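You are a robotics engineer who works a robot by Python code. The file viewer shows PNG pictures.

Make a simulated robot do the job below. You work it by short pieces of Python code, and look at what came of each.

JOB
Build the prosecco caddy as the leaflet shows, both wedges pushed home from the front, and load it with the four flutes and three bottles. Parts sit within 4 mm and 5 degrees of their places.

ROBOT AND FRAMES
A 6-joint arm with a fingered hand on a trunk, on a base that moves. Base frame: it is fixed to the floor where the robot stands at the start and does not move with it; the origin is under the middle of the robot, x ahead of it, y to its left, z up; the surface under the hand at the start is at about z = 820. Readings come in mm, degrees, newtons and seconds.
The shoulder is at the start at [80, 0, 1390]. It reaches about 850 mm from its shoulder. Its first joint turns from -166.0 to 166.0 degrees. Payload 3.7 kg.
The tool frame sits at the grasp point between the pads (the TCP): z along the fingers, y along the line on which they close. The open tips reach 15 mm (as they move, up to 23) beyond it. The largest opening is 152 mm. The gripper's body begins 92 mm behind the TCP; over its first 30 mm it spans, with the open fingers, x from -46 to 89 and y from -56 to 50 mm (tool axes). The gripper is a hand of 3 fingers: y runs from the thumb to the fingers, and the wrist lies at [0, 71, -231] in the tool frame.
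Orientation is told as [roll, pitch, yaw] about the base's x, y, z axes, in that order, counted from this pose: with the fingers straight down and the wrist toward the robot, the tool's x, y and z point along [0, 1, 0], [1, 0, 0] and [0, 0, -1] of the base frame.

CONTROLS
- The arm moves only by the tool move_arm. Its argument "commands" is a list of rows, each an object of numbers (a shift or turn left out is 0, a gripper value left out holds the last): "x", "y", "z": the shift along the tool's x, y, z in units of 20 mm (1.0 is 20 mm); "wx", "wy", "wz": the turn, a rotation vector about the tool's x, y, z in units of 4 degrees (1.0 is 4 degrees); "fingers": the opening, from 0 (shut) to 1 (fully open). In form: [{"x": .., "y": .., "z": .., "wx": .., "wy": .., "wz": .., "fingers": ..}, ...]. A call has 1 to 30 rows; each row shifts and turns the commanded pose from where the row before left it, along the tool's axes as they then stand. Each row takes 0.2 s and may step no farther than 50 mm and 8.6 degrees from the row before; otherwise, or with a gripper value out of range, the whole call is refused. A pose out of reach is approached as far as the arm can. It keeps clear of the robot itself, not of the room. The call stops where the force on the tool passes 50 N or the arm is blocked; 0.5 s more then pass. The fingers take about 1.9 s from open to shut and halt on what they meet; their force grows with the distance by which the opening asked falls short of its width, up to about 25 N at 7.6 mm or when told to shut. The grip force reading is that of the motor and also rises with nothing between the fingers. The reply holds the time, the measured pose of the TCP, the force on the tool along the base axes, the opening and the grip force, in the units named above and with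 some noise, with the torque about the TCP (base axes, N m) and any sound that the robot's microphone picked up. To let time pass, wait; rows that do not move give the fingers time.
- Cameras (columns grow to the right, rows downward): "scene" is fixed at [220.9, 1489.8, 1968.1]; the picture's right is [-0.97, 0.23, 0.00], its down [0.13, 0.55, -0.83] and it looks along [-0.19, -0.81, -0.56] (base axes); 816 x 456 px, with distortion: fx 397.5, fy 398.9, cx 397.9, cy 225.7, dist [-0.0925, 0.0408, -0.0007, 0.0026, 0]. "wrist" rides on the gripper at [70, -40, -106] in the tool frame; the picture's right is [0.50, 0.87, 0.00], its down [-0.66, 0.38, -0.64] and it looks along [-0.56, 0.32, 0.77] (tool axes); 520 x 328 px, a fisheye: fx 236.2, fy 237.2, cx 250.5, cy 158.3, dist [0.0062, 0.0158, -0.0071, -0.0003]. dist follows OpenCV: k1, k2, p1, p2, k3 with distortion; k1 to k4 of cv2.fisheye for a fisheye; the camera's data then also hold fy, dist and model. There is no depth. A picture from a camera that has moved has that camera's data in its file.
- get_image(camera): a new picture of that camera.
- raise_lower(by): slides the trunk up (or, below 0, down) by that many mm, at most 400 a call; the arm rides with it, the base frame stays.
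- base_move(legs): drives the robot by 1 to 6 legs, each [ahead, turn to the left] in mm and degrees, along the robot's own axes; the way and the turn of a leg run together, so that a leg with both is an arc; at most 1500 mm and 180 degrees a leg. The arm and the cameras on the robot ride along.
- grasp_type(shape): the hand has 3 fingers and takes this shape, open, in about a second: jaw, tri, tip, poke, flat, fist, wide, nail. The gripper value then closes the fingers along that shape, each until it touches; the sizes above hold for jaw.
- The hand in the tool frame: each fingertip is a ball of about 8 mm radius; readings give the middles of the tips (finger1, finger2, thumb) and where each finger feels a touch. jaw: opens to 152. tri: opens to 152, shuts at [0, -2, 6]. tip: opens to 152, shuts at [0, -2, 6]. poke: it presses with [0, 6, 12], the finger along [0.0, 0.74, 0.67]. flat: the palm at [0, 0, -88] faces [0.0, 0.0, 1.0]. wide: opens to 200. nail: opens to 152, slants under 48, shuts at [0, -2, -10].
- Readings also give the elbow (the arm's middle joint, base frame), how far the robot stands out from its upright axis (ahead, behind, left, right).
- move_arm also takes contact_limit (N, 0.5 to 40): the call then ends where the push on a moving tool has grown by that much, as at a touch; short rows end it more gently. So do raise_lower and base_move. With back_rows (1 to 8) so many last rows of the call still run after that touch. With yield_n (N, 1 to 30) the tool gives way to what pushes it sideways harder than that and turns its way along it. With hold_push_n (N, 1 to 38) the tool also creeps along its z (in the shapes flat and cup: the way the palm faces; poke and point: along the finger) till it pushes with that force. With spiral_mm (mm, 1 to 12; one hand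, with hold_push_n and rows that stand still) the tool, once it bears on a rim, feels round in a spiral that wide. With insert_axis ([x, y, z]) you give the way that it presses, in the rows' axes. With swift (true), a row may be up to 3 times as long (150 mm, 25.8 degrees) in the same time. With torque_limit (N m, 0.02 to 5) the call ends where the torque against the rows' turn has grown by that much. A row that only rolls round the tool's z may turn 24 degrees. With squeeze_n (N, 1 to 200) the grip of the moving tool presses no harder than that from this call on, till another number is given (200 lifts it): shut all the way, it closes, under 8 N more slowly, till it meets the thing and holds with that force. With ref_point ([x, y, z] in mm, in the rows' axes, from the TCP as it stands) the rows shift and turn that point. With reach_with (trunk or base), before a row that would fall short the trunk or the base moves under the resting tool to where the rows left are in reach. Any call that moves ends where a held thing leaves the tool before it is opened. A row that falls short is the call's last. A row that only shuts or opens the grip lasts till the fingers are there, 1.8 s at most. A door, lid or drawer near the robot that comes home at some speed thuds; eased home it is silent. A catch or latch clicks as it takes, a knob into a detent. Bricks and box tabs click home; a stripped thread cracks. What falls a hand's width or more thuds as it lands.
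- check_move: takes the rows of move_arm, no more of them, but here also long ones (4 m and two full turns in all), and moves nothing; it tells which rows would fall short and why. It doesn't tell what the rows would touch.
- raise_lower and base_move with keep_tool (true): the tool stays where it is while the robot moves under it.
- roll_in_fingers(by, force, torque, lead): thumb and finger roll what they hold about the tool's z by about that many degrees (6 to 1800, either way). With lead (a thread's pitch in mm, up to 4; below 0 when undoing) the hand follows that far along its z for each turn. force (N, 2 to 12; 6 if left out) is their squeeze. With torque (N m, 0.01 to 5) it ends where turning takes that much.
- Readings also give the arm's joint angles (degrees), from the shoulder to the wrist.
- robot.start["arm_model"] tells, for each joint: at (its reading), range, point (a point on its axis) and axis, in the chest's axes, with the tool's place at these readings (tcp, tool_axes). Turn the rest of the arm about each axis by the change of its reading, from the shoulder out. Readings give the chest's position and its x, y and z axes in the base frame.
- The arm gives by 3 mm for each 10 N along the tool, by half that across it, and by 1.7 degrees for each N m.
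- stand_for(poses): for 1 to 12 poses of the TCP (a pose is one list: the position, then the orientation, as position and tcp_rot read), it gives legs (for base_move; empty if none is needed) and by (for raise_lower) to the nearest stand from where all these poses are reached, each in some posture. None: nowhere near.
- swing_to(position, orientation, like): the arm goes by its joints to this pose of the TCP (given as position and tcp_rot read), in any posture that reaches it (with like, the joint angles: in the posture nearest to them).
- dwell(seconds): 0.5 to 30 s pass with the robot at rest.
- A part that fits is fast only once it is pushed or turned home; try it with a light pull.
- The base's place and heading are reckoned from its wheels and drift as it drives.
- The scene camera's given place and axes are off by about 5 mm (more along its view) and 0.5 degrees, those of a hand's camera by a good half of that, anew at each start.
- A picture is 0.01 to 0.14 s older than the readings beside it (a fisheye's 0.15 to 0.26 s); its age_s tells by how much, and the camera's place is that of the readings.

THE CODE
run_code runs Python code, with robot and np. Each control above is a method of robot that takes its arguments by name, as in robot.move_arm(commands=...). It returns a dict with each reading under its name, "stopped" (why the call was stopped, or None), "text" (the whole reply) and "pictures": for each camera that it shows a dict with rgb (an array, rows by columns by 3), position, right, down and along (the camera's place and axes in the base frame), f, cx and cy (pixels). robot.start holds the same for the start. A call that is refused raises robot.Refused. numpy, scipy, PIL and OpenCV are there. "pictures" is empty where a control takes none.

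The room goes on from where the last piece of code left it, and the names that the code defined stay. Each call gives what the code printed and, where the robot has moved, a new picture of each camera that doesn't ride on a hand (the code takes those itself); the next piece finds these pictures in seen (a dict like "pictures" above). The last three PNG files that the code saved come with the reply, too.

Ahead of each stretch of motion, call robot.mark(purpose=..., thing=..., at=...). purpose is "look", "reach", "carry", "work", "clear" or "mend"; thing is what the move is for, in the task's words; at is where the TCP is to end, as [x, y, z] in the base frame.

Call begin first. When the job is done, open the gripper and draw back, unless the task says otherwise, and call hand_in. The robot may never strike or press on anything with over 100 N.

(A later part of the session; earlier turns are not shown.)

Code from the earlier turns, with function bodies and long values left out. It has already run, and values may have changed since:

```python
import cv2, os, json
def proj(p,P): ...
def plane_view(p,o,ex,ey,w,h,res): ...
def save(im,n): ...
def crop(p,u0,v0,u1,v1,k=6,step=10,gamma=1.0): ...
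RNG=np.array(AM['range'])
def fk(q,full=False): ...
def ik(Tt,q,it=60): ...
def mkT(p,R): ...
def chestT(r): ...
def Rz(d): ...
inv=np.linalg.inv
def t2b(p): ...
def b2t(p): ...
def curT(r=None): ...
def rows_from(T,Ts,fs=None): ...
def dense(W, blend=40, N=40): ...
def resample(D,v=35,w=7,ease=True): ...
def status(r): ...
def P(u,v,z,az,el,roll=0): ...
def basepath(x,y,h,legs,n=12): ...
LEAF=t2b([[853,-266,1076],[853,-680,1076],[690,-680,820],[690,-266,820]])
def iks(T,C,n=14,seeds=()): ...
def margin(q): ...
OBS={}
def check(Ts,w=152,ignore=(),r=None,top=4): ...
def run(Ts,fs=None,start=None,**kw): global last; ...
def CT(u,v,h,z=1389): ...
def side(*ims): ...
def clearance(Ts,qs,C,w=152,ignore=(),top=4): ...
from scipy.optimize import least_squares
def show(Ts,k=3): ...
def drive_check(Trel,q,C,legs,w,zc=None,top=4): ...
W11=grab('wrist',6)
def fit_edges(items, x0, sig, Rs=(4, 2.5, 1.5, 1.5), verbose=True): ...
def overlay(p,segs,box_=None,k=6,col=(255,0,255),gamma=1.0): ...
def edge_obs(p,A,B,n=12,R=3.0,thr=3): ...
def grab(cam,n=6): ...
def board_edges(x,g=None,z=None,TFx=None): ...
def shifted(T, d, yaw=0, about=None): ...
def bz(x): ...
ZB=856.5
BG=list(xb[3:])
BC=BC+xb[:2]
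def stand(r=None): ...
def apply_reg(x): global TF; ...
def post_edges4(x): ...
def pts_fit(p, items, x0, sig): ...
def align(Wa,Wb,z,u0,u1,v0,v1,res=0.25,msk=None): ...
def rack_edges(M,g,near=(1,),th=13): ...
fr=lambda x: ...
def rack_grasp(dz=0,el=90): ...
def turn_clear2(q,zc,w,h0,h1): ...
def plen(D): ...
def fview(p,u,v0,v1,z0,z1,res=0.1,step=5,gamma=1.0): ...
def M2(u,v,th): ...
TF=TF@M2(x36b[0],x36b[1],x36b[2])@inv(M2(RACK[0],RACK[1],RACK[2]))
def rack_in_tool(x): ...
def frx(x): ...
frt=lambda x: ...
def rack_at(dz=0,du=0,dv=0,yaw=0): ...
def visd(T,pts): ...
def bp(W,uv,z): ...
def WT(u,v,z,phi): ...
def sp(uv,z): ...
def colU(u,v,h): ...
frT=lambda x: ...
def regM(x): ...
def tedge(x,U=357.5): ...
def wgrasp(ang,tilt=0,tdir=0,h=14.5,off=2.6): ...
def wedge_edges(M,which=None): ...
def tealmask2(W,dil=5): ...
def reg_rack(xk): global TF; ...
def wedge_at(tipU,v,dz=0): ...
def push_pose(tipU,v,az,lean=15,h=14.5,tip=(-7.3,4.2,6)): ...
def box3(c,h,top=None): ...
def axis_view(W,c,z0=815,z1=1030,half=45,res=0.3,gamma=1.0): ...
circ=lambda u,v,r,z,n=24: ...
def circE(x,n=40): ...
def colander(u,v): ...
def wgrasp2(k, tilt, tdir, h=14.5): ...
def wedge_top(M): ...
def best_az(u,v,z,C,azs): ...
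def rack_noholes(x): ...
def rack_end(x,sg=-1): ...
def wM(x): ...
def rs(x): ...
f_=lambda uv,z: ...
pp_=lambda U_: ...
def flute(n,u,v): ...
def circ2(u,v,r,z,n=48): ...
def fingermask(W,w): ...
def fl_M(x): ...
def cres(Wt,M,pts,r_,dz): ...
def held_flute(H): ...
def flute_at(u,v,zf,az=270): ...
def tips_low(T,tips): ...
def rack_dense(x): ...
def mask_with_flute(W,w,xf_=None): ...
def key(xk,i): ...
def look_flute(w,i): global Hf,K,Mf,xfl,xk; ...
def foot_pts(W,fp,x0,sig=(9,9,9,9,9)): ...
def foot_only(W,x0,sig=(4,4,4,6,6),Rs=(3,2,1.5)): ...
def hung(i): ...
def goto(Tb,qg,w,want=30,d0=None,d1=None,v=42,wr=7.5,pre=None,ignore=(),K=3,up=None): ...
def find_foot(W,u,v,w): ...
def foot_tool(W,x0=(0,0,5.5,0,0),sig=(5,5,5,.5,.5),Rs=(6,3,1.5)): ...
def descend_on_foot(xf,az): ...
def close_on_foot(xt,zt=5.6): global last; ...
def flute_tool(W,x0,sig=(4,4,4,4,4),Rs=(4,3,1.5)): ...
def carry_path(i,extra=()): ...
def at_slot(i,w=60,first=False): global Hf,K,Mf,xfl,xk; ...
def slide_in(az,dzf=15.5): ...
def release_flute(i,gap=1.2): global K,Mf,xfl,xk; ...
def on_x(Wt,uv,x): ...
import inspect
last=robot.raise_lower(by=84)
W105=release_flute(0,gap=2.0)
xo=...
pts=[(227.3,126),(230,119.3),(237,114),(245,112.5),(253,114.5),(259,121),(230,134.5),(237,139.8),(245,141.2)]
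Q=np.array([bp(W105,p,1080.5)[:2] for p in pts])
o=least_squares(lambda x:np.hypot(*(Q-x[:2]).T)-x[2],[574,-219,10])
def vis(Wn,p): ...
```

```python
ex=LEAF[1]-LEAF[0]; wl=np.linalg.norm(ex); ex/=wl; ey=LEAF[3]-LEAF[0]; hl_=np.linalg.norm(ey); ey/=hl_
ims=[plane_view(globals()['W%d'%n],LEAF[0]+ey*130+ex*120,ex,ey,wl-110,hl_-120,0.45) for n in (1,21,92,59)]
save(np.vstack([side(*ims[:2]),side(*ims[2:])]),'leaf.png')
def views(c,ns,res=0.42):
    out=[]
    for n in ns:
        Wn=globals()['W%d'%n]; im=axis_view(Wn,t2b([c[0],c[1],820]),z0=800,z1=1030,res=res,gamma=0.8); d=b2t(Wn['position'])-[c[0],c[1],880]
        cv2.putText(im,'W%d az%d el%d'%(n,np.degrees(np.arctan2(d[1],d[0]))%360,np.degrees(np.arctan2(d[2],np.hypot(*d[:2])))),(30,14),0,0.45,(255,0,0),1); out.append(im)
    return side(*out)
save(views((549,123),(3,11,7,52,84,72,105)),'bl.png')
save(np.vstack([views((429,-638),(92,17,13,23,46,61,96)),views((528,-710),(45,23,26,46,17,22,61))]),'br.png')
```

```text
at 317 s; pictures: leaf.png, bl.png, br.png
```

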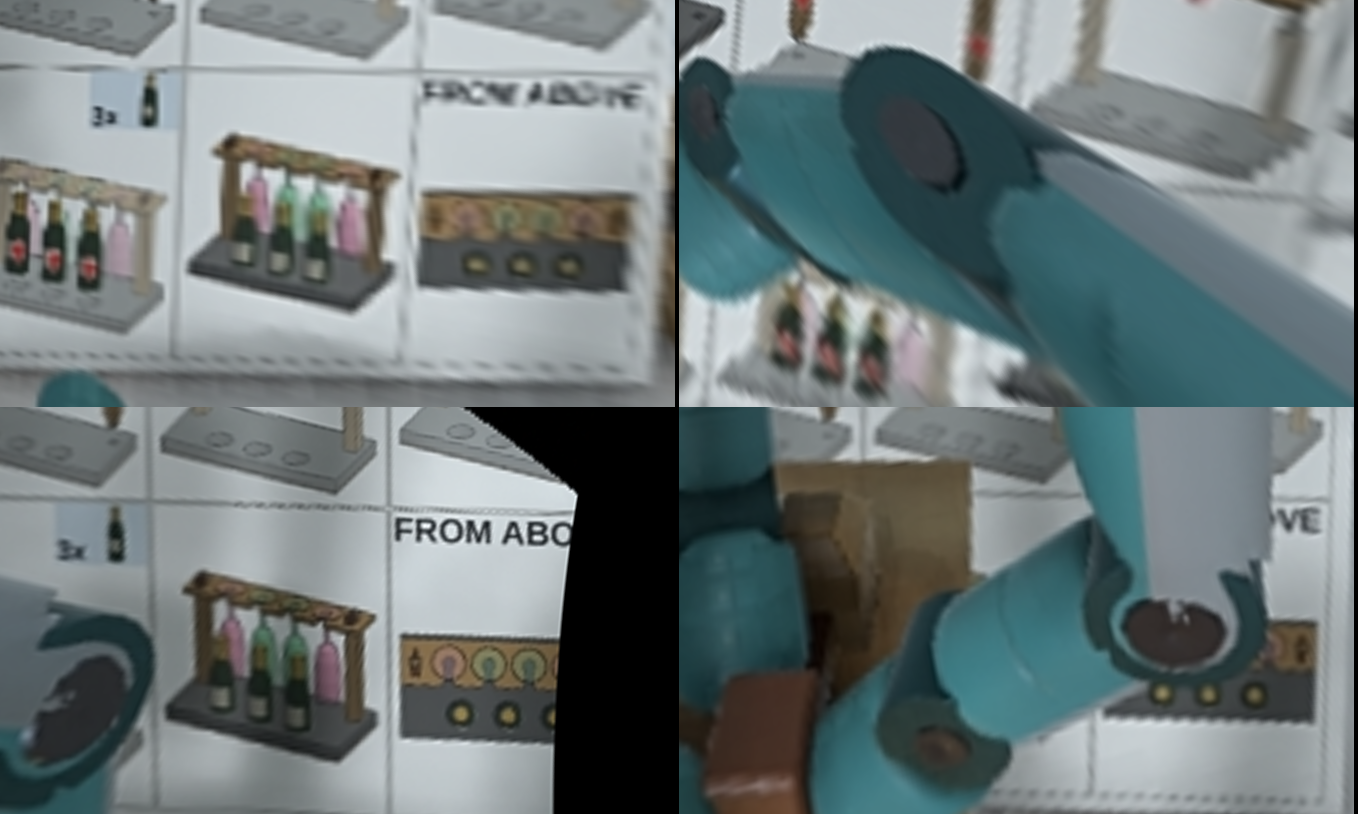

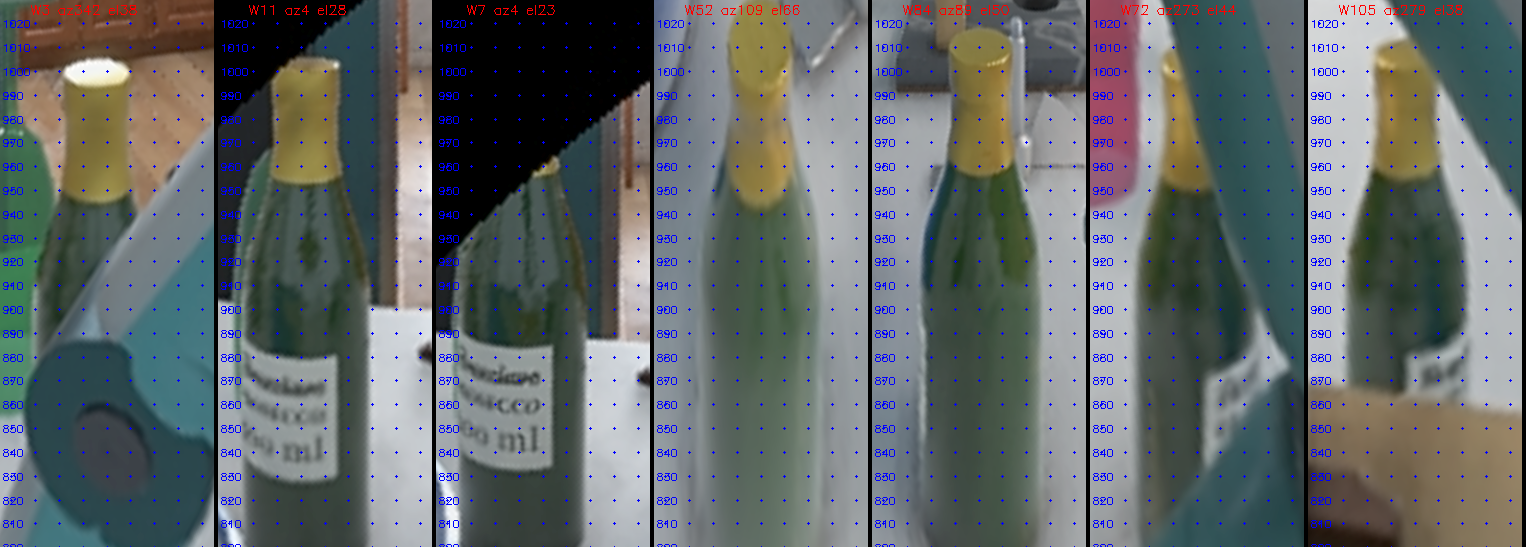

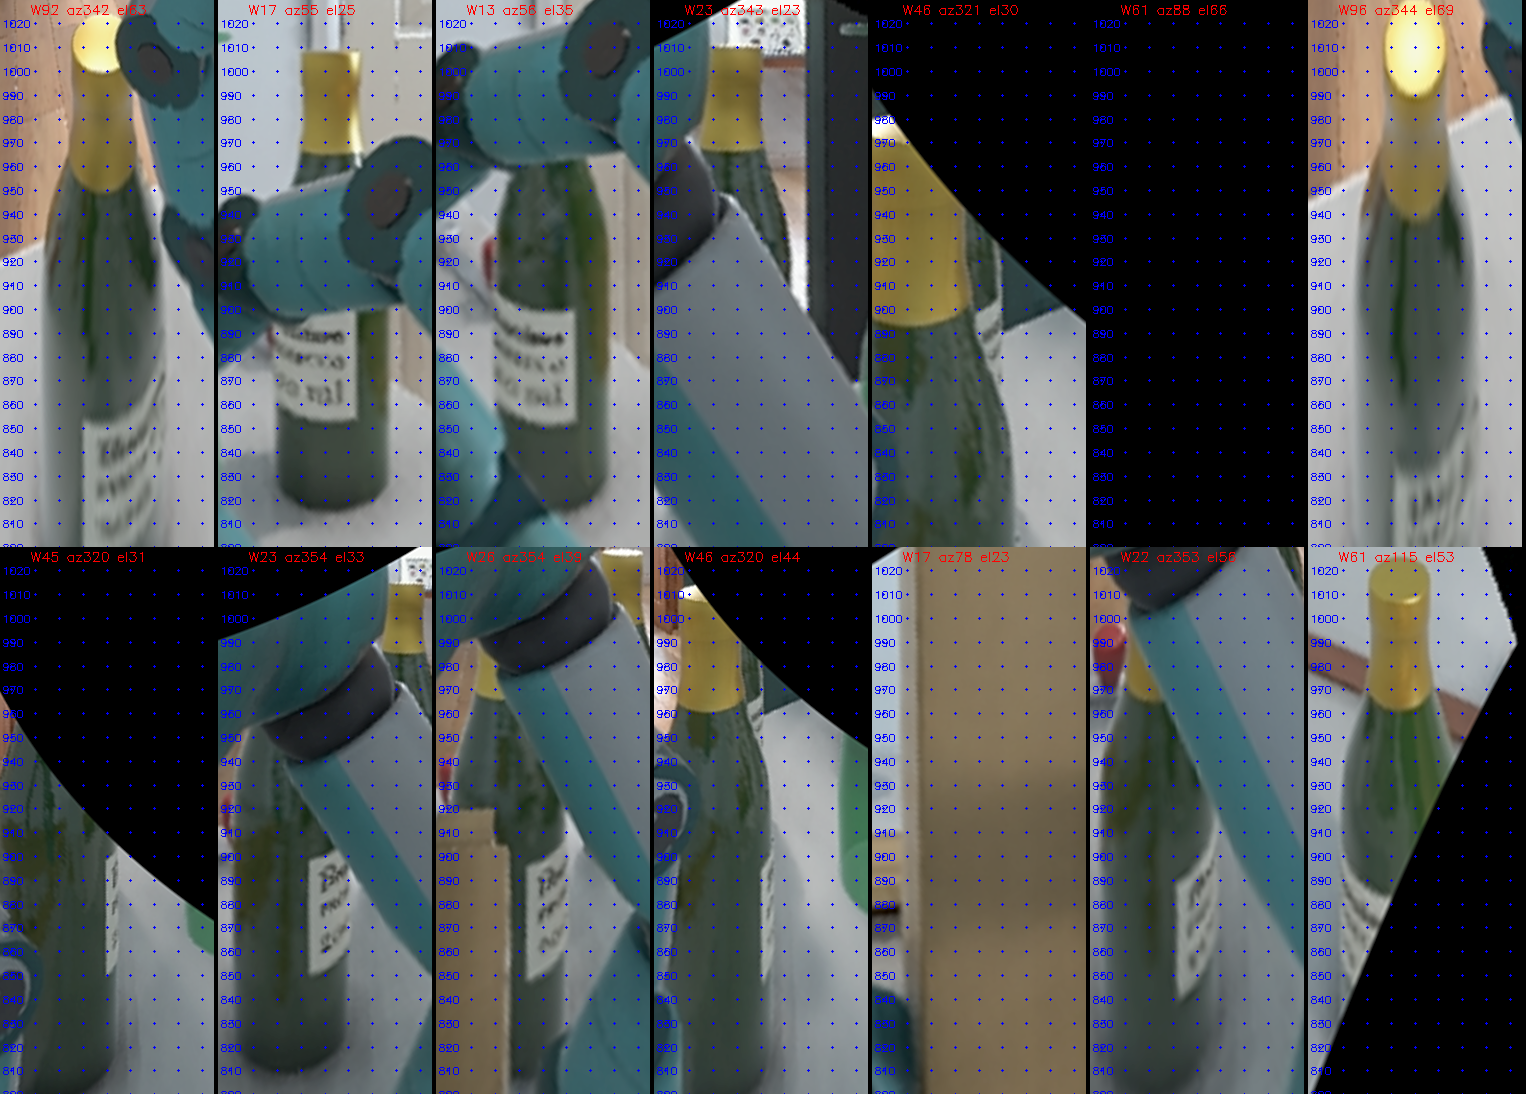

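```python
print(RNG.round(0).tolist()); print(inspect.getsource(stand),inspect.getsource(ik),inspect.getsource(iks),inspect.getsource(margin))
q=np.array(last['joint angles']); T,p,a=fk(q,True); print((np.c_[p,np.ones(len(p))]@inv(T).T)[:,:3].round(0)); print((a@T[:3,:3]).round(2))
print(np.linalg.norm(np.diff(p,axis=0),axis=1).round(0))
```

```text
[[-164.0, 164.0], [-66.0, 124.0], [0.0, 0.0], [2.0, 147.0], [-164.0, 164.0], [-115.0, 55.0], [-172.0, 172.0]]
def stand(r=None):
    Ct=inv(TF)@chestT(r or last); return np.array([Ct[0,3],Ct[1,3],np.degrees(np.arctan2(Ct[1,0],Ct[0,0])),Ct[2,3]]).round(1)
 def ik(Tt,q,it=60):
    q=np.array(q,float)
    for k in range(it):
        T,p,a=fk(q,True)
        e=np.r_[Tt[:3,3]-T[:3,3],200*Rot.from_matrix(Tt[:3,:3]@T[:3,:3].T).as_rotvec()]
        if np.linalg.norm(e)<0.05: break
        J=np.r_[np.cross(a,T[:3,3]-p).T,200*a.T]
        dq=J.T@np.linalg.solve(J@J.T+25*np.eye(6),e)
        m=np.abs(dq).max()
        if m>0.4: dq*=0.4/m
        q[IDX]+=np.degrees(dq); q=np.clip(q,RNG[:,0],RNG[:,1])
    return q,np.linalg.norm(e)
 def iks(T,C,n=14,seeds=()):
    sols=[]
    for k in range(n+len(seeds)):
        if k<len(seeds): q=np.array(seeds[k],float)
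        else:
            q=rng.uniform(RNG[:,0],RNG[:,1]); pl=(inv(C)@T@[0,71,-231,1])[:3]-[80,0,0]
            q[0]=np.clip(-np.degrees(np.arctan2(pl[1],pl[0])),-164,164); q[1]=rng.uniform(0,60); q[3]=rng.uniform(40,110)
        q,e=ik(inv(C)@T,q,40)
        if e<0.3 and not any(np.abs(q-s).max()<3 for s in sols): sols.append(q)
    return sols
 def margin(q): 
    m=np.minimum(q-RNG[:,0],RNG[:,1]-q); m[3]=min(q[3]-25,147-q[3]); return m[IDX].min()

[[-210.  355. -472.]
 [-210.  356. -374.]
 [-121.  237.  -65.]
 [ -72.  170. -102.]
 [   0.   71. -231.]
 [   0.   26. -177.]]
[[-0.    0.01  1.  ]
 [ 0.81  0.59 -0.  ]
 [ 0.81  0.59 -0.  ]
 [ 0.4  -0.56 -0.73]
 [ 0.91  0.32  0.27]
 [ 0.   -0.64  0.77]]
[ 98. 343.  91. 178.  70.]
at 317 s; pictures: none, as the robot has not moved
```

```python
def mkC(u,v,hd,z): return TF@mkT([u,v,z],Rz(hd))
for dz in (1476-1010,380,300,220,140):
    row=[]
    for d in (350,400,450,500,550,600,650,700,750):
        C_=mkC(-80,0,0,1010+dz); q=np.array([0,30,0,90,20,-80,160.]); okk=[]
        for off in range(10,181,10):
            T=P(d,0,1010,270+off,90); q2,e=ik(inv(C_)@T,q,40)
            if e>0.5:
                q2,e=ik(inv(C_)@T,np.array([0,50,0,50,40,-100,180-off*1.0]),40)
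            if e<0.5: okk.append(off); q=q2
        row.append('%d:%s'%(d,'%d-%d'%(okk[0],okk[-1]) if okk else '-'))
    print(dz,row)
```

```text
466 ['350:10-80', '400:10-90', '450:10-100', '500:10-140', '550:10-90', '600:10-50', '650:-', '700:-', '750:-']
380 ['350:10-50', '400:10-60', '450:10-70', '500:10-90', '550:10-120', '600:10-70', '650:10-20', '700:-', '750:-']
300 ['350:-', '400:20-20', '450:20-50', '500:20-70', '550:10-90', '600:10-80', '650:10-40', '700:-', '750:-']
220 ['350:-', '400:-', '450:-', '500:20-40', '550:20-70', '600:10-90', '650:10-50', '700:-', '750:-']
140 ['350:-', '400:-', '450:-', '500:-', '550:20-50', '600:20-80', '650:10-40', '700:-', '750:-']
at 317 s; pictures: none, as the robot has not moved
```

```python
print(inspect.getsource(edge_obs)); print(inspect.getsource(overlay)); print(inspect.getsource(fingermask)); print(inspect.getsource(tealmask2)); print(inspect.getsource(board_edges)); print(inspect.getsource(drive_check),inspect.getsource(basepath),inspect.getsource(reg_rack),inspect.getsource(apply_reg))
ims=[]
for n,c in ((17,(428,-638)),(13,(428,-638)),(23,(428,-638)),(11,(549,123)),(3,(549,123))):
    Wn=globals()['W%d'%n]; ims.append(axis_view(Wn,t2b([c[0],c[1],820]),z0=805,z1=1025,half=36,res=0.22,gamma=0.8))
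save(side(*ims),'b.png')
```

```text
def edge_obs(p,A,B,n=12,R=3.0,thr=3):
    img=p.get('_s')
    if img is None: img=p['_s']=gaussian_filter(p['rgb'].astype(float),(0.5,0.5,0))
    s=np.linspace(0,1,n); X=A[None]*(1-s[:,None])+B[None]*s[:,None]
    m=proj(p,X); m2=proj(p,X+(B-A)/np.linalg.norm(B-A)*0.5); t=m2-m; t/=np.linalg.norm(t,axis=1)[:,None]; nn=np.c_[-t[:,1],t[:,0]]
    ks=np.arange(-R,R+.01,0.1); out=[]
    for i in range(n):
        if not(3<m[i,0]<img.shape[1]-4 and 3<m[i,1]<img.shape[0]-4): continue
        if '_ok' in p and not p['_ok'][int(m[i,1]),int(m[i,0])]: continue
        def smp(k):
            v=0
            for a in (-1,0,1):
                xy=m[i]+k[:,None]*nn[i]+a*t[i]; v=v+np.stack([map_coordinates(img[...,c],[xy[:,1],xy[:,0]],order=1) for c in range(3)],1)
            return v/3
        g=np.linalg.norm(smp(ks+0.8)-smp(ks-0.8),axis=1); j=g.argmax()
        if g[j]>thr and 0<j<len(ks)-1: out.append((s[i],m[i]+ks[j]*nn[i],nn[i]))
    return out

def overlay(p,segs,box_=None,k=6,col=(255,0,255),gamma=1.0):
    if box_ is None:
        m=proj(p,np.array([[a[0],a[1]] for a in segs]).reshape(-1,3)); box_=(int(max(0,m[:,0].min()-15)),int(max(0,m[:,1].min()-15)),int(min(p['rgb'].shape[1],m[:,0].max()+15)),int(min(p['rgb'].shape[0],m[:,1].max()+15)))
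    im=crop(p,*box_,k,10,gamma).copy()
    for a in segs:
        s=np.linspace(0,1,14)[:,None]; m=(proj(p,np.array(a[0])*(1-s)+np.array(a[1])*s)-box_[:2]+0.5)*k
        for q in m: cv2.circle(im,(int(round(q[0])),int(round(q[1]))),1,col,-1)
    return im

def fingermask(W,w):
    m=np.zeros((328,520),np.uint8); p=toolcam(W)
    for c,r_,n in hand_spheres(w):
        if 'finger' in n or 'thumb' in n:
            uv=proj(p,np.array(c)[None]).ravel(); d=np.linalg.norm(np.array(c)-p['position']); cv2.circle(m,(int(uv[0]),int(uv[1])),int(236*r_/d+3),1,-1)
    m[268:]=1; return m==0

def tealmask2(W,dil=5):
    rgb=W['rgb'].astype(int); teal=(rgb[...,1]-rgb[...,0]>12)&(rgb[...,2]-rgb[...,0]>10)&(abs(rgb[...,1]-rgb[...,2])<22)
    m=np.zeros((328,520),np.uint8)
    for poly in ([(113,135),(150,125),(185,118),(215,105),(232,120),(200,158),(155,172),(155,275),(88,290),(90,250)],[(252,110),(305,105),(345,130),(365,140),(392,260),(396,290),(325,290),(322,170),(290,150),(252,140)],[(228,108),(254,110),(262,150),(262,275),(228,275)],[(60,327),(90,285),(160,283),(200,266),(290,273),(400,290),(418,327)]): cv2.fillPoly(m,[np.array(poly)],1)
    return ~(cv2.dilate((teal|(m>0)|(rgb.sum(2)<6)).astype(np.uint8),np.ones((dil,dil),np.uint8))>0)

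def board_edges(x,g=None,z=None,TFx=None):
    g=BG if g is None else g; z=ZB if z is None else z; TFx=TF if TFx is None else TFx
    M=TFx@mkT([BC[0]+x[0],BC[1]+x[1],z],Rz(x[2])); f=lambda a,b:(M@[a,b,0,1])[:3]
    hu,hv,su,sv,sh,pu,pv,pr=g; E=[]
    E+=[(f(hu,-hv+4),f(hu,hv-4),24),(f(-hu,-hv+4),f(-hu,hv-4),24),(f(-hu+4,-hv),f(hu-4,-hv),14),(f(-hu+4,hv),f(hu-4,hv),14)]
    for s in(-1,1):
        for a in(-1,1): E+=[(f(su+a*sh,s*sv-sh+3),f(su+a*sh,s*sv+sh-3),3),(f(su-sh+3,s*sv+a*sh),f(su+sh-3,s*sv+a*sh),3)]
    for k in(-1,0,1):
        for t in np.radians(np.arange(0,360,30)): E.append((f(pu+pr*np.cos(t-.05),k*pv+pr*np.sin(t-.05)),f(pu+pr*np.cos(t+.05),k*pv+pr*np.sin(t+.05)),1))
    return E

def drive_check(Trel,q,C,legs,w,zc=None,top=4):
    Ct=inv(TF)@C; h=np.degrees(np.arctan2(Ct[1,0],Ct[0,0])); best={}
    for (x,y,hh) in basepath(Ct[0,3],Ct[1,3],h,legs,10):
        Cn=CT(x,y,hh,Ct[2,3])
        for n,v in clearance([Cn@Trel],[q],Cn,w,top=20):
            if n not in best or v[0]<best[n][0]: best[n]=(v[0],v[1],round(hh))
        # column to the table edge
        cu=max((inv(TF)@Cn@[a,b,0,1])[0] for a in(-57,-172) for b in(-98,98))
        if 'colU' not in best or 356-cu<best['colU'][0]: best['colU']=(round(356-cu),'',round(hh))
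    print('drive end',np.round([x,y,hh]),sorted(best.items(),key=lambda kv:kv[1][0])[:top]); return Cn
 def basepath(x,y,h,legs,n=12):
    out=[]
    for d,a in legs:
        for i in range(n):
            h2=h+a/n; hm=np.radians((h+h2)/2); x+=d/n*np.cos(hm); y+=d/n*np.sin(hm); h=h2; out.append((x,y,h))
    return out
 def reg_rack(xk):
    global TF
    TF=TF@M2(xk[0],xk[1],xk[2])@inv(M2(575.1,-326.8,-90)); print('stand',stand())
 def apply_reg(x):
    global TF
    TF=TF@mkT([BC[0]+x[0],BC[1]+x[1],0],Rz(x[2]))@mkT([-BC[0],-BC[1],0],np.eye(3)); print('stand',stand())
at 317 s; pictures: b.png
```

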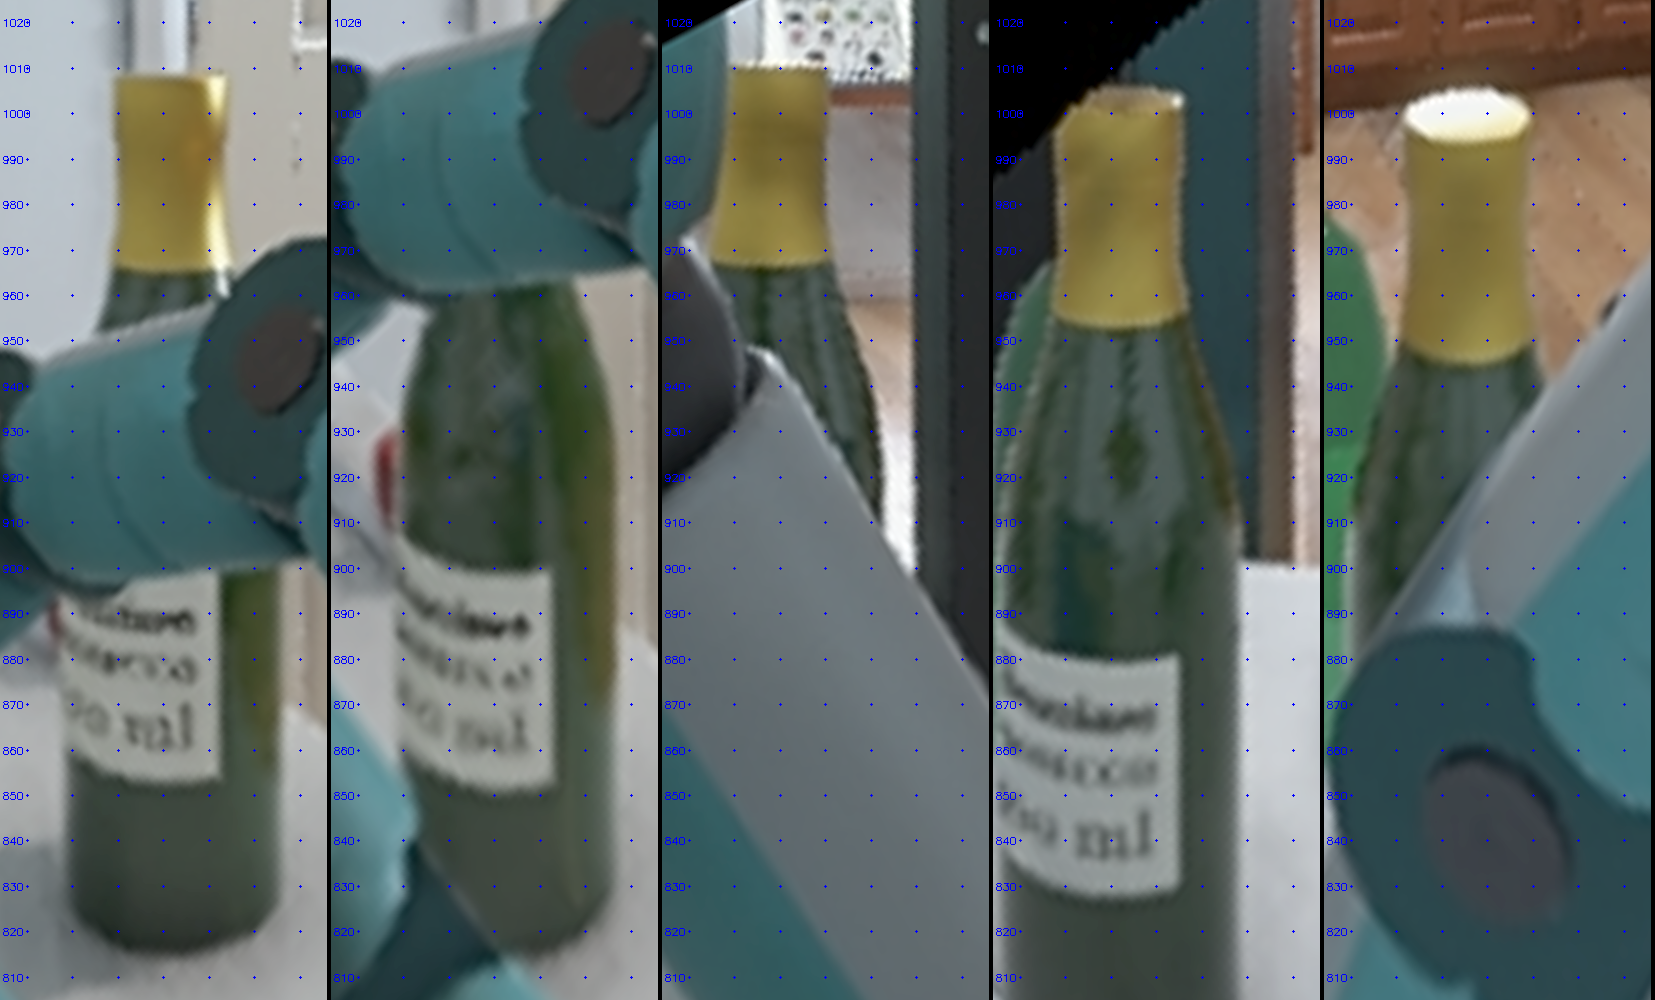

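```python
BP=dict(H=190.,rb=24.6,rh=12.7,rw=11.9,rf=13.6,hf=146.)
def bprof(g=None):
    g=g or BP
    return np.array([(3,g['rb']),(96,g['rb']),(108,g['rb']*0.965),(120,g['rb']*0.87),(133,g['rb']*0.70),(g['hf'],g['rf']),(164,g['rw']),(176,g['rh']),(g['H'],g['rh'])])
def bottle_edges(Wn,M,g=None,parts='sbtf'):
    # M: bottle frame (origin at the middle of its bottom, z up) in the picture's frame
    g=g or BP; c=(inv(M)@np.r_[Wn['position'],1])[:3]; D=np.hypot(*c[:2]); a=np.arctan2(c[1],c[0]); pr=bprof(g); E=[]
    X=lambda r_,t,h_:(M@[r_*np.cos(t),r_*np.sin(t),h_,1])[:3]
    if 's' in parts:
        for k,n in ((0,14),(4,0),(5,3),(7,2)):
            (h0,r0),(h1,r1)=pr[k],pr[k+1]; s=(r1-r0)/(h1-h0); ct=np.clip((r0+s*(c[2]-h0))/D,-0.95,0.95)
            if n: E+=[(X(r0+s*2,a+sg*np.arccos(ct),h0+2),X(r1-s*2,a+sg*np.arccos(ct),h1-2),n) for sg in(-1,1)]
    arc=lambda r_,h_,ts:[(X(r_,a+t-.04,h_),X(r_,a+t+.04,h_),1) for t in np.radians(ts)]
    if 'b' in parts: E+=arc(g['rb']-0.4,1.2,np.linspace(-60,60,13))
    if 't' in parts: E+=arc(g['rh'],g['H'],np.linspace(0,360,36,endpoint=False))
    if 'f' in parts: E+=arc(g['rf'],g['hf'],np.linspace(-60,60,11))
    return E
def Mtab(u,v,z=820): return TF@mkT([u,v,z],np.eye(3))
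for n,w_ in ((84,75),(85,60),(92,60),(95,60),(96,60),(105,70),(100,84),(90,84)):
    Wn=globals()['W%d'%n]; Wn['_ok']=fingermask(Wn,w_)
keys=list(BP)
def G_(x): return dict(zip(keys,x[:6]))
items=[(globals()['W%d'%n],(lambda x,n=n,j=j:bottle_edges(globals()['W%d'%n],Mtab(x[6+2*j],x[7+2*j],820+x[10]),G_(x)))) for n,j in ((84,0),(85,0),(100,0),(105,0),(92,1),(95,1),(96,1),(90,1))]
xb=fit_edges(items,list(BP.values())+[549,123,428,-639,2],[3,1,1,1,1,4,5,5,5,5,2],Rs=(5,3,2,1.5))
save(side(*[overlay(items[i][0],items[i][1](xb),k=k_,gamma=0.8) for i,k_ in ((0,4),(3,6),(5,4),(6,4))]),'b.png')
```

```text
fit [ 194.74   24.55   13.15   12.21   14.98  151.59  548.73  119.78  426.2  -638.37   -5.34] sd [0.35 0.08 0.05 0.21 0.16 0.4  0.06 0.19 0.12 0.06 0.38] rms px 0.7 n 615
at 317 s; pictures: b.png
```

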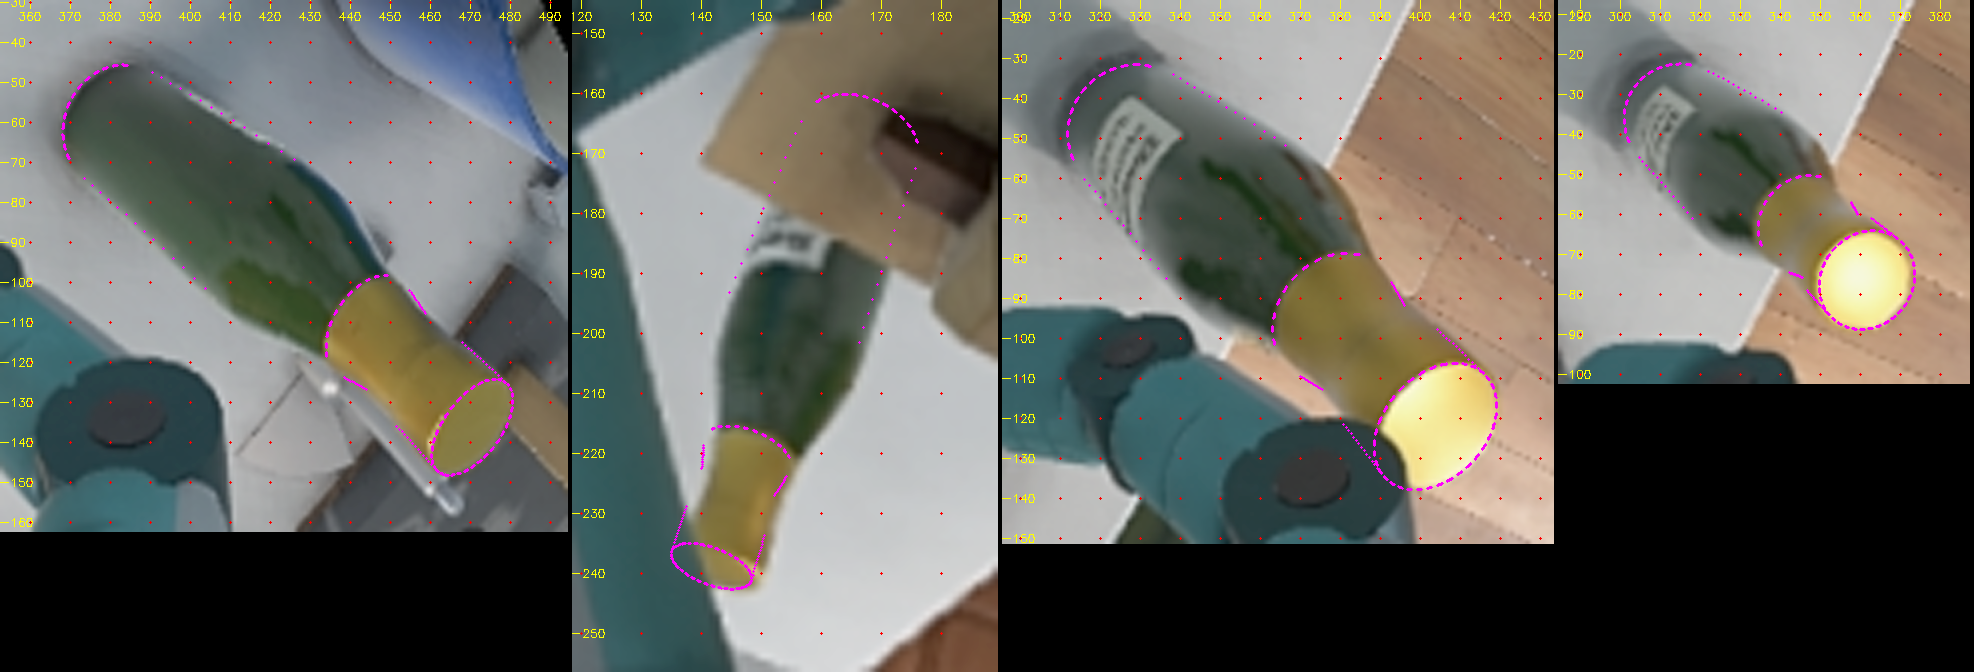

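```python
BP=dict(H=189.,rb=24.3,rh=13.0,rw=12.1,rf=14.6,hf=146.)
print(stand(),BC,BG,ZB)
st=stand(); Ta=curT(); C=chestT(last); qa=np.array(last['joint angles'])
Tup=shifted(Ta,[-4,0,42]); qu,e=ik(inv(C)@Tup,qa); print(qu.round(0),e)
C1=drive_check(inv(C)@Tup,qu,C,[[0,52]],70); print(b2t((C1@inv(C)@Tup)[:3,3]).round(0))
for az in (340,355,370):
    print(az,[ (lambda s:(s[0].round(0).tolist(),round(s[1],1)))(ik(inv(C1)@P(549,121,z,az,90),qu)) for z in (1045,994)])
for back in (360,400,440):
    x,y,hh=basepath(st[0],st[1],st[2],[[0,52],[-back,0]])[-1]; C2=CT(x,y,hh,st[3]); print('back',back,round(x),round(y),round(hh))
    for nm,u,v,zs,az in (('p0',483.4,-243.4,(1055,1008),330),('p1',483.4,-326.8,(1055,1008),330),('p2',483.4,-410.2,(1055,1008),330),('R1',426,-638,(1045,994),262),('R2',528,-710,(1045,994),262)):
        out=[]
        for z in zs:
            T=P(u,v,z,az,90); sh=b2t((C2@[80,0,0,1])[:3]); q0=np.array([hh-np.degrees(np.arctan2(v-sh[1],u-sh[0])),35,0,80,25,-85,140.])
            q,e=ik(inv(C2)@T,q0); out.append((q.round(0).astype(int).tolist(),round(e,1),clearance([T],[q],C2,36,ignore=('bottleR1','bottleR2','bottleR1neck','bottleR2neck'),top=1)))
        print(' ',nm,out)
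```

```text
[ 113.3 -101.9   25.6 1468.5] [ 531.0205608  -326.77386167] [np.float64(92.81250607380885), np.float64(191.74797607827682), np.float64(44.038416586465374), np.float64(165.37797030017072), np.float64(9.070197777475832), np.float64(-47.58939280091944), np.float64(83.4318821530696), np.float64(26.35149874011264)] 856.5
[  53.   25.    0.  121.   24. -110.  159.] 0.017527598082453008
drive end [ 113. -102.   78.] [('postLten', (22, 'finger', 36)), ('wedgeL', (25, 'finger', 31)), ('hung0foot', (42, 'finger', 31)), ('rack', (45, 'finger', 31))]
[ 486.  185. 1141.]
340 [([66.0, 22.0, 0.0, 100.0, 34.0, -97.0, 133.0], np.float64(0.0)), ([66.0, 19.0, 0.0, 93.0, 33.0, -89.0, 128.0], np.float64(0.0))]
355 [([67.0, 25.0, 0.0, 95.0, 40.0, -104.0, 121.0], np.float64(0.0)), ([67.0, 22.0, 0.0, 88.0, 39.0, -96.0, 115.0], np.float64(0.0))]
370 [([68.0, 28.0, 0.0, 90.0, 44.0, -111.0, 109.0], np.float64(0.0)), ([68.0, 25.0, 0.0, 83.0, 42.0, -104.0, 102.0], np.float64(0.0))]
back 360 36 -454 78
  p0 [([67, 23, 0, 101, 30, -95, 141], np.float64(0.0), [('rack', (16, 'thumbmid', 0))]), ([67, 20, 0, 95, 29, -87, 136], np.float64(0.0), [('rack', (13, 'thumbbase', 0))])]
  p1 [([79, 22, 0, 103, 35, -101, 132], np.float64(0.0), [('rack', (16, 'thumbmid', 0))]), ([79, 19, 0, 97, 35, -93, 127], np.float64(0.0), [('rack', (13, 'thumbbase', 0))])]
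  p2 [([91, 24, 0, 100, 40, -106, 124], np.float64(0.0), [('rack', (16, 'thumbmid', 0))]), ([91, 21, 0, 94, 39, -99, 118], np.float64(0.0), [('rack', (13, 'thumbbase', 0))])]
  R1 [([117, 21, 0, 102, 20, -88, 154], np.float64(0.0), [('column', (20, 'upper', 0))]), ([117, 18, 0, 95, 20, -78, 150], np.float64(0.0), [('column', (21, 'upper', 0))])]
  R2 [([116, 43, 0, 62, 20, -70, 148], np.float64(0.0), [('column', (23, 'upper', 0))]), ([116, 42, 0, 52, 22, -60, 144], np.float64(0.0), [('column', (23, 'upper', 0))])]
back 400 27 -493 78
  p0 [([62, 25, 0, 97, 27, -91, 143], np.float64(0.0), [('rack', (16, 'thumbmid', 0))]), ([62, 23, 0, 91, 27, -83, 139], np.float64(0.0), [('rack', (13, 'thumbbase', 0))])]
  p1 [([74, 23, 0, 100, 33, -97, 136], np.float64(0.0), [('rack', (16, 'thumbmid', 0))]), ([74, 20, 0, 94, 32, -90, 131], np.float64(0.0), [('rack', (13, 'thumbbase', 0))])]
  p2 [([86, 24, 0, 100, 38, -103, 127], np.float64(0.0), [('rack', (16, 'thumbmid', 0))]), ([86, 21, 0, 93, 37, -96, 122], np.float64(0.0), [('rack', (13, 'thumbbase', 0))])]
  R1 [([112, 19, 0, 106, 17, -88, 158], np.float64(0.0), [('column', (34, 'upper', 0))]), ([112, 16, 0, 99, 17, -78, 155], np.float64(0.0), [('column', (35, 'upper', 0))])]
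  R2 [([112, 39, 0, 69, 18, -72, 153], np.float64(0.0), [('column', (33, 'upper', 0))]), ([112, 38, 0, 60, 19, -63, 150], np.float64(0.0), [('column', (33, 'upper', 0))])]
back 440 19 -532 78
  p0 [([58, 29, 0, 91, 25, -87, 146], np.float64(0.0), [('rack', (16, 'thumbmid', 0))]), ([58, 26, 0, 85, 25, -79, 142], np.float64(0.0), [('rack', (13, 'thumbbase', 0))])]
  p1 [([69, 25, 0, 97, 30, -94, 139], np.float64(0.0), [('rack', (16, 'thumbmid', 0))]), ([69, 23, 0, 91, 30, -86, 134], np.float64(0.0), [('rack', (13, 'thumbbase', 0))])]
  p2 [([80, 25, 0, 98, 35, -100, 131], np.float64(0.0), [('rack', (16, 'thumbmid', 0))]), ([80, 22, 0, 92, 35, -92, 126], np.float64(0.0), [('rack', (13, 'thumbbase', 0))])]
  R1 [([106, 17, 0, 109, 13, -88, 163], np.float64(0.0), [('column', (48, 'upper', 0))]), ([106, 13, 0, 102, 13, -77, 161], np.float64(0.0), [('column', (50, 'upper', 0))])]
  R2 [([108, 37, 0, 74, 15, -73, 158], np.float64(0.0), [('column', (44, 'upper', 0))]), ([108, 35, 0, 66, 16, -64, 155], np.float64(0.0), [('column', (44, 'upper', 0))])]
at 317 s; pictures: none, as the robot has not moved
```

```python
Ta=curT(); Tup=shifted(Ta,[-4,0,44])
robot.mark(purpose='clear',thing='pink flute',at=Tup[:3,3].round(0).tolist())
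Ts=[shifted(Ta,d) for d in ([0,0,8],[-1,0,24],[-3,0,38],[-4,0,44])]
cm=robot.check_move(commands=rows_from(Ta,Ts))['text']; assert 'every row is in reach' in cm,cm
r=run(Ts); assert b2t(r['position'])[2]>1137
W106=grab('wrist',8)
robot.mark(purpose='reach',thing='left bottle',at=t2b([549,121,994]).round(0).tolist())
last=robot.base_move(legs=[[0,52]]); status(last); print(stand())
last=robot.grasp_type(shape='tip'); status(last); print(last['fingertips'])
W107=grab('wrist',10); W107['_ok']=fingermask(W107,152)
save(side(crop(W106,0,0,520,328,2,50,0.8),overlay(W107,bottle_edges(W107,Mtab(549,121)),box_=(0,0,520,328),k=2,gamma=0.8)),'o.png')
```

```text
stopped None | t 318.3 | tab [ 571.2 -217.3 1143.7] rpy [0.1, 0.6, 169.5] F(tab) [-0.3  0.3 -1. ] w 69.1 g 0.0 q [52.9, 25.3, 0.0, 120.6, 24.1, -109.7, 159.2]
   joints allow a turn about the tool's z of [20.0, -20.0]
stopped None | t 320.9 | tab [ 481.6  194.9 1143.4] rpy [0.1, 0.5, -137.6] F(tab) [ 0.4  0.8 -0.2] w 69.1 g 0.1 q [52.8, 25.4, 0.0, 120.7, 24.1, -109.8, 159.3]
[ 113.  -101.4   78.7 1468.5]
stopped None | t 321.8 | tab [ 482.1  194.7 1143.3] rpy [0.1, 0.5, -137.6] F(tab) [0.1 0.9 0.3] w 143.1 g 0.1 q [52.9, 25.4, 0.0, 120.7, 24.1, -109.8, 159.3]
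[[72.0, 42.4, 5.8], [-72.1, 42.0, 5.8], [0.4, -83.4, 7.0]]
at 322 s; pictures: scene
```

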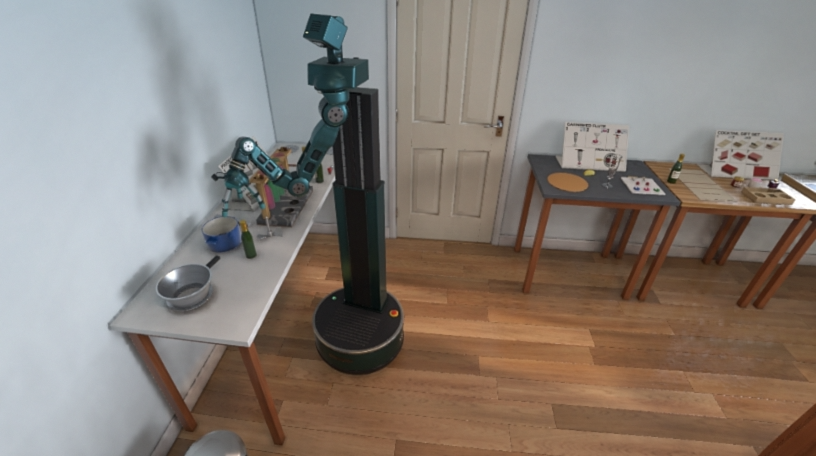

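```python
save(crop(W106,0,0,520,328,2,50,0.8),'a.png'); save(overlay(W107,bottle_edges(W107,Mtab(549,121)),box_=(0,0,520,328),k=3,gamma=0.8),'b.png')
```

```text
at 322 s; pictures: a.png, b.png
```

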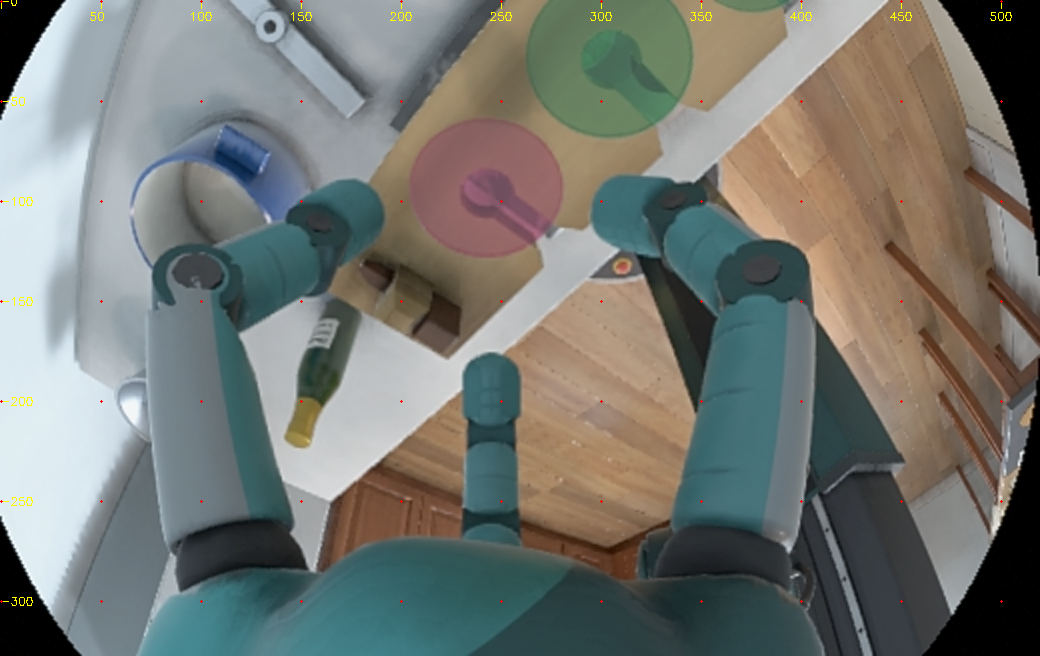

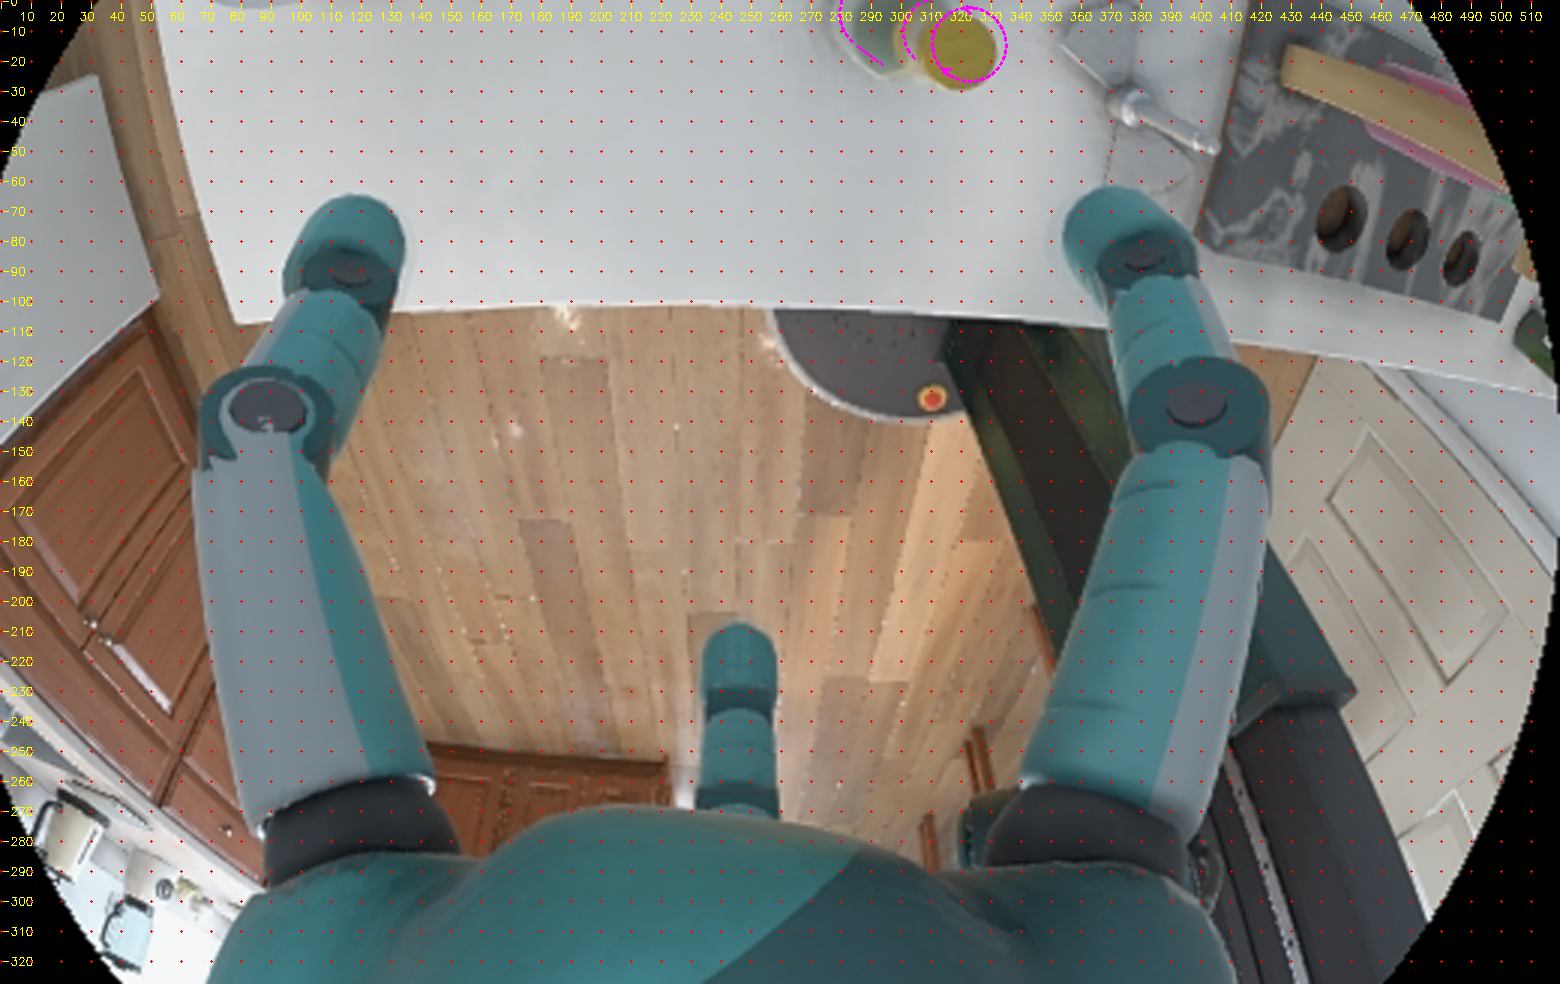

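```python
xL=fit_edges([(W107,lambda x:bottle_edges(W107,Mtab(x[0],x[1]),parts='t'))],[546,124],[6,6],Rs=(6,3,1.5))
def unwrap(Wn,M,h0=0,h1=110,res=1.0,k=4,span=80):
    # the bottle's body unrolled: columns are azimuths in the frame M
    c=(inv(M)@np.r_[Wn['position'],1])[:3]; a=np.degrees(np.arctan2(c[1],c[0])); a0=np.floor((a-span)/10)*10
    A,H_=np.meshgrid(np.radians(a0+np.arange(0,2*span+10,1/k)),np.arange(h1,h0,-0.4))
    X=np.stack([BP['rb']*np.cos(A),BP['rb']*np.sin(A),H_],-1)@M[:3,:3].T+M[:3,3]
    m=proj(Wn,X).astype(np.float32); im=cv2.remap(Wn['rgb'],m[...,0],m[...,1],cv2.INTER_CUBIC); im=(255*(im/255.)**0.75).astype(np.uint8).copy()
    for d in range(0,2*span+10,10):
        cv2.line(im,(d*k,0),(d*k,im.shape[0] if (a0+d)%30==0 else 10),(255,0,0),1); cv2.putText(im,'%d'%((a0+d)%360),(d*k+2,22),0,0.38,(0,0,255),1)
    return im
W106['_ok']=fingermask(W106,70)
x6=fit_edges([(W106,lambda x:bottle_edges(W106,Mtab(x[0],x[1]),parts='stf'))],[549,121],[4,3],Rs=(3,2,1.5))
x11=fit_edges([(W11,lambda x:bottle_edges(W11,Mtab(x[0],x[1],x[2]),parts='stf'))],[560,122,820],[20,10,3],Rs=(5,3,2,1.5))
save(np.vstack([unwrap(W106,Mtab(*x6)),unwrap(W11,Mtab(*x11))]),'a.png')
```

```text
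fit [545.7  123.97] sd [0.15 0.17] rms px 0.62 n 31
fit [548.79 119.07] sd [0.16 0.3 ] rms px 0.4 n 81
fit [565.07 116.65 817.5 ] sd [1.36 0.16 0.38] rms px 0.48 n 76
at 322 s; pictures: a.png
```

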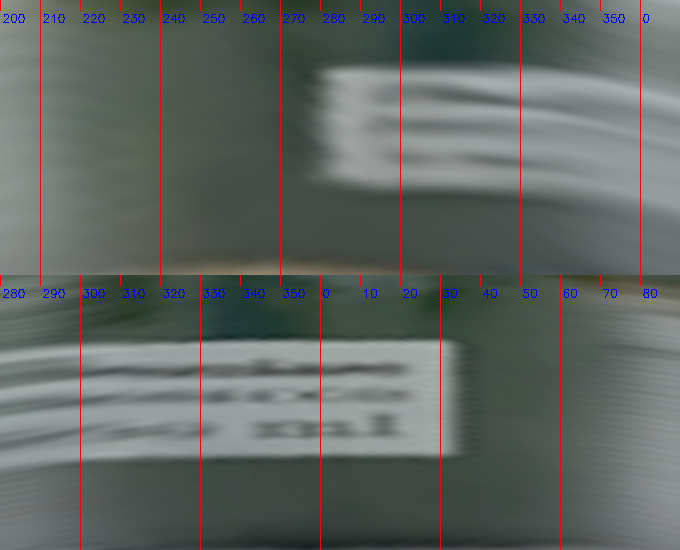

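```python
st=stand(); TF=TF@mkT([st[0],st[1],0],Rz(0.58))@mkT([-st[0],-st[1],0],np.eye(3)); print(stand())
LAB={'L':337.5}
Ta=curT(); Tg=P(548.7,120,1042,358,90)
Ts=resample(dense([Ta,P(540,130,1085,354,90),Tg],blend=40),v=24,w=5.5); check(Ts,np.linspace(143,56,len(Ts))); show(Ts,1)
cm=robot.check_move(commands=rows_from(Ta,Ts))['text']; assert 'every row is in reach' in cm,cm
r=run(Ts,list(np.linspace(128,54,len(Ts))/152)); print(r['fingertips'])
W108=grab('wrist',10); W108['_ok']=fingermask(W108,r['width'])
xL=fit_edges([(W108,lambda x:bottle_edges(W108,Mtab(*x)))],[548.7,120,820],[5,5,3],Rs=(7,4,2,1.5))
save(overlay(W108,bottle_edges(W108,Mtab(*xL)),box_=(160,10,330,190),k=6,gamma=0.8),'b.png')
```

```text
[ 113.5 -101.8   78.1 1468.5]
rows 8 ikerr 0.0 margin 6.0 maxdq 7.0 qend [  68.   25.    0.   94.   41. -105.  118.] [('bottleLneck', (21, 'thumb', 7)), ('bottleL', (67, 'thumb', 7)), ('column', (81, 'upper', 0)), ('pot', (113, 'finger', 7))]
[[490, 185, 1138], [500, 175, 1128], [513, 160, 1114], [525, 146, 1100], [537, 134, 1084], [544, 125, 1063], [547, 122, 1049], [549, 120, 1042]]
stopped None | t 323.9 | tab [ 548.2  119.5 1041.5] rpy [-0.1, -0.1, -111.1] F(tab) [-0.4 -0.9 -0.9] w 54.2 g 0.0 q [68.3, 25.2, 0.0, 94.1, 40.8, -105.2, 117.8]
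   joints allow a turn about the tool's z of [60.0, -20.0]
[[31.6, 17.6, 5.8], [-32.5, 18.5, 5.3], [-0.1, -36.0, 7.3]]
fit [548.44 119.74 821.94] sd [0.21 0.12 0.43] rms px 0.57 n 92
at 324 s; pictures: scene, b.png
```

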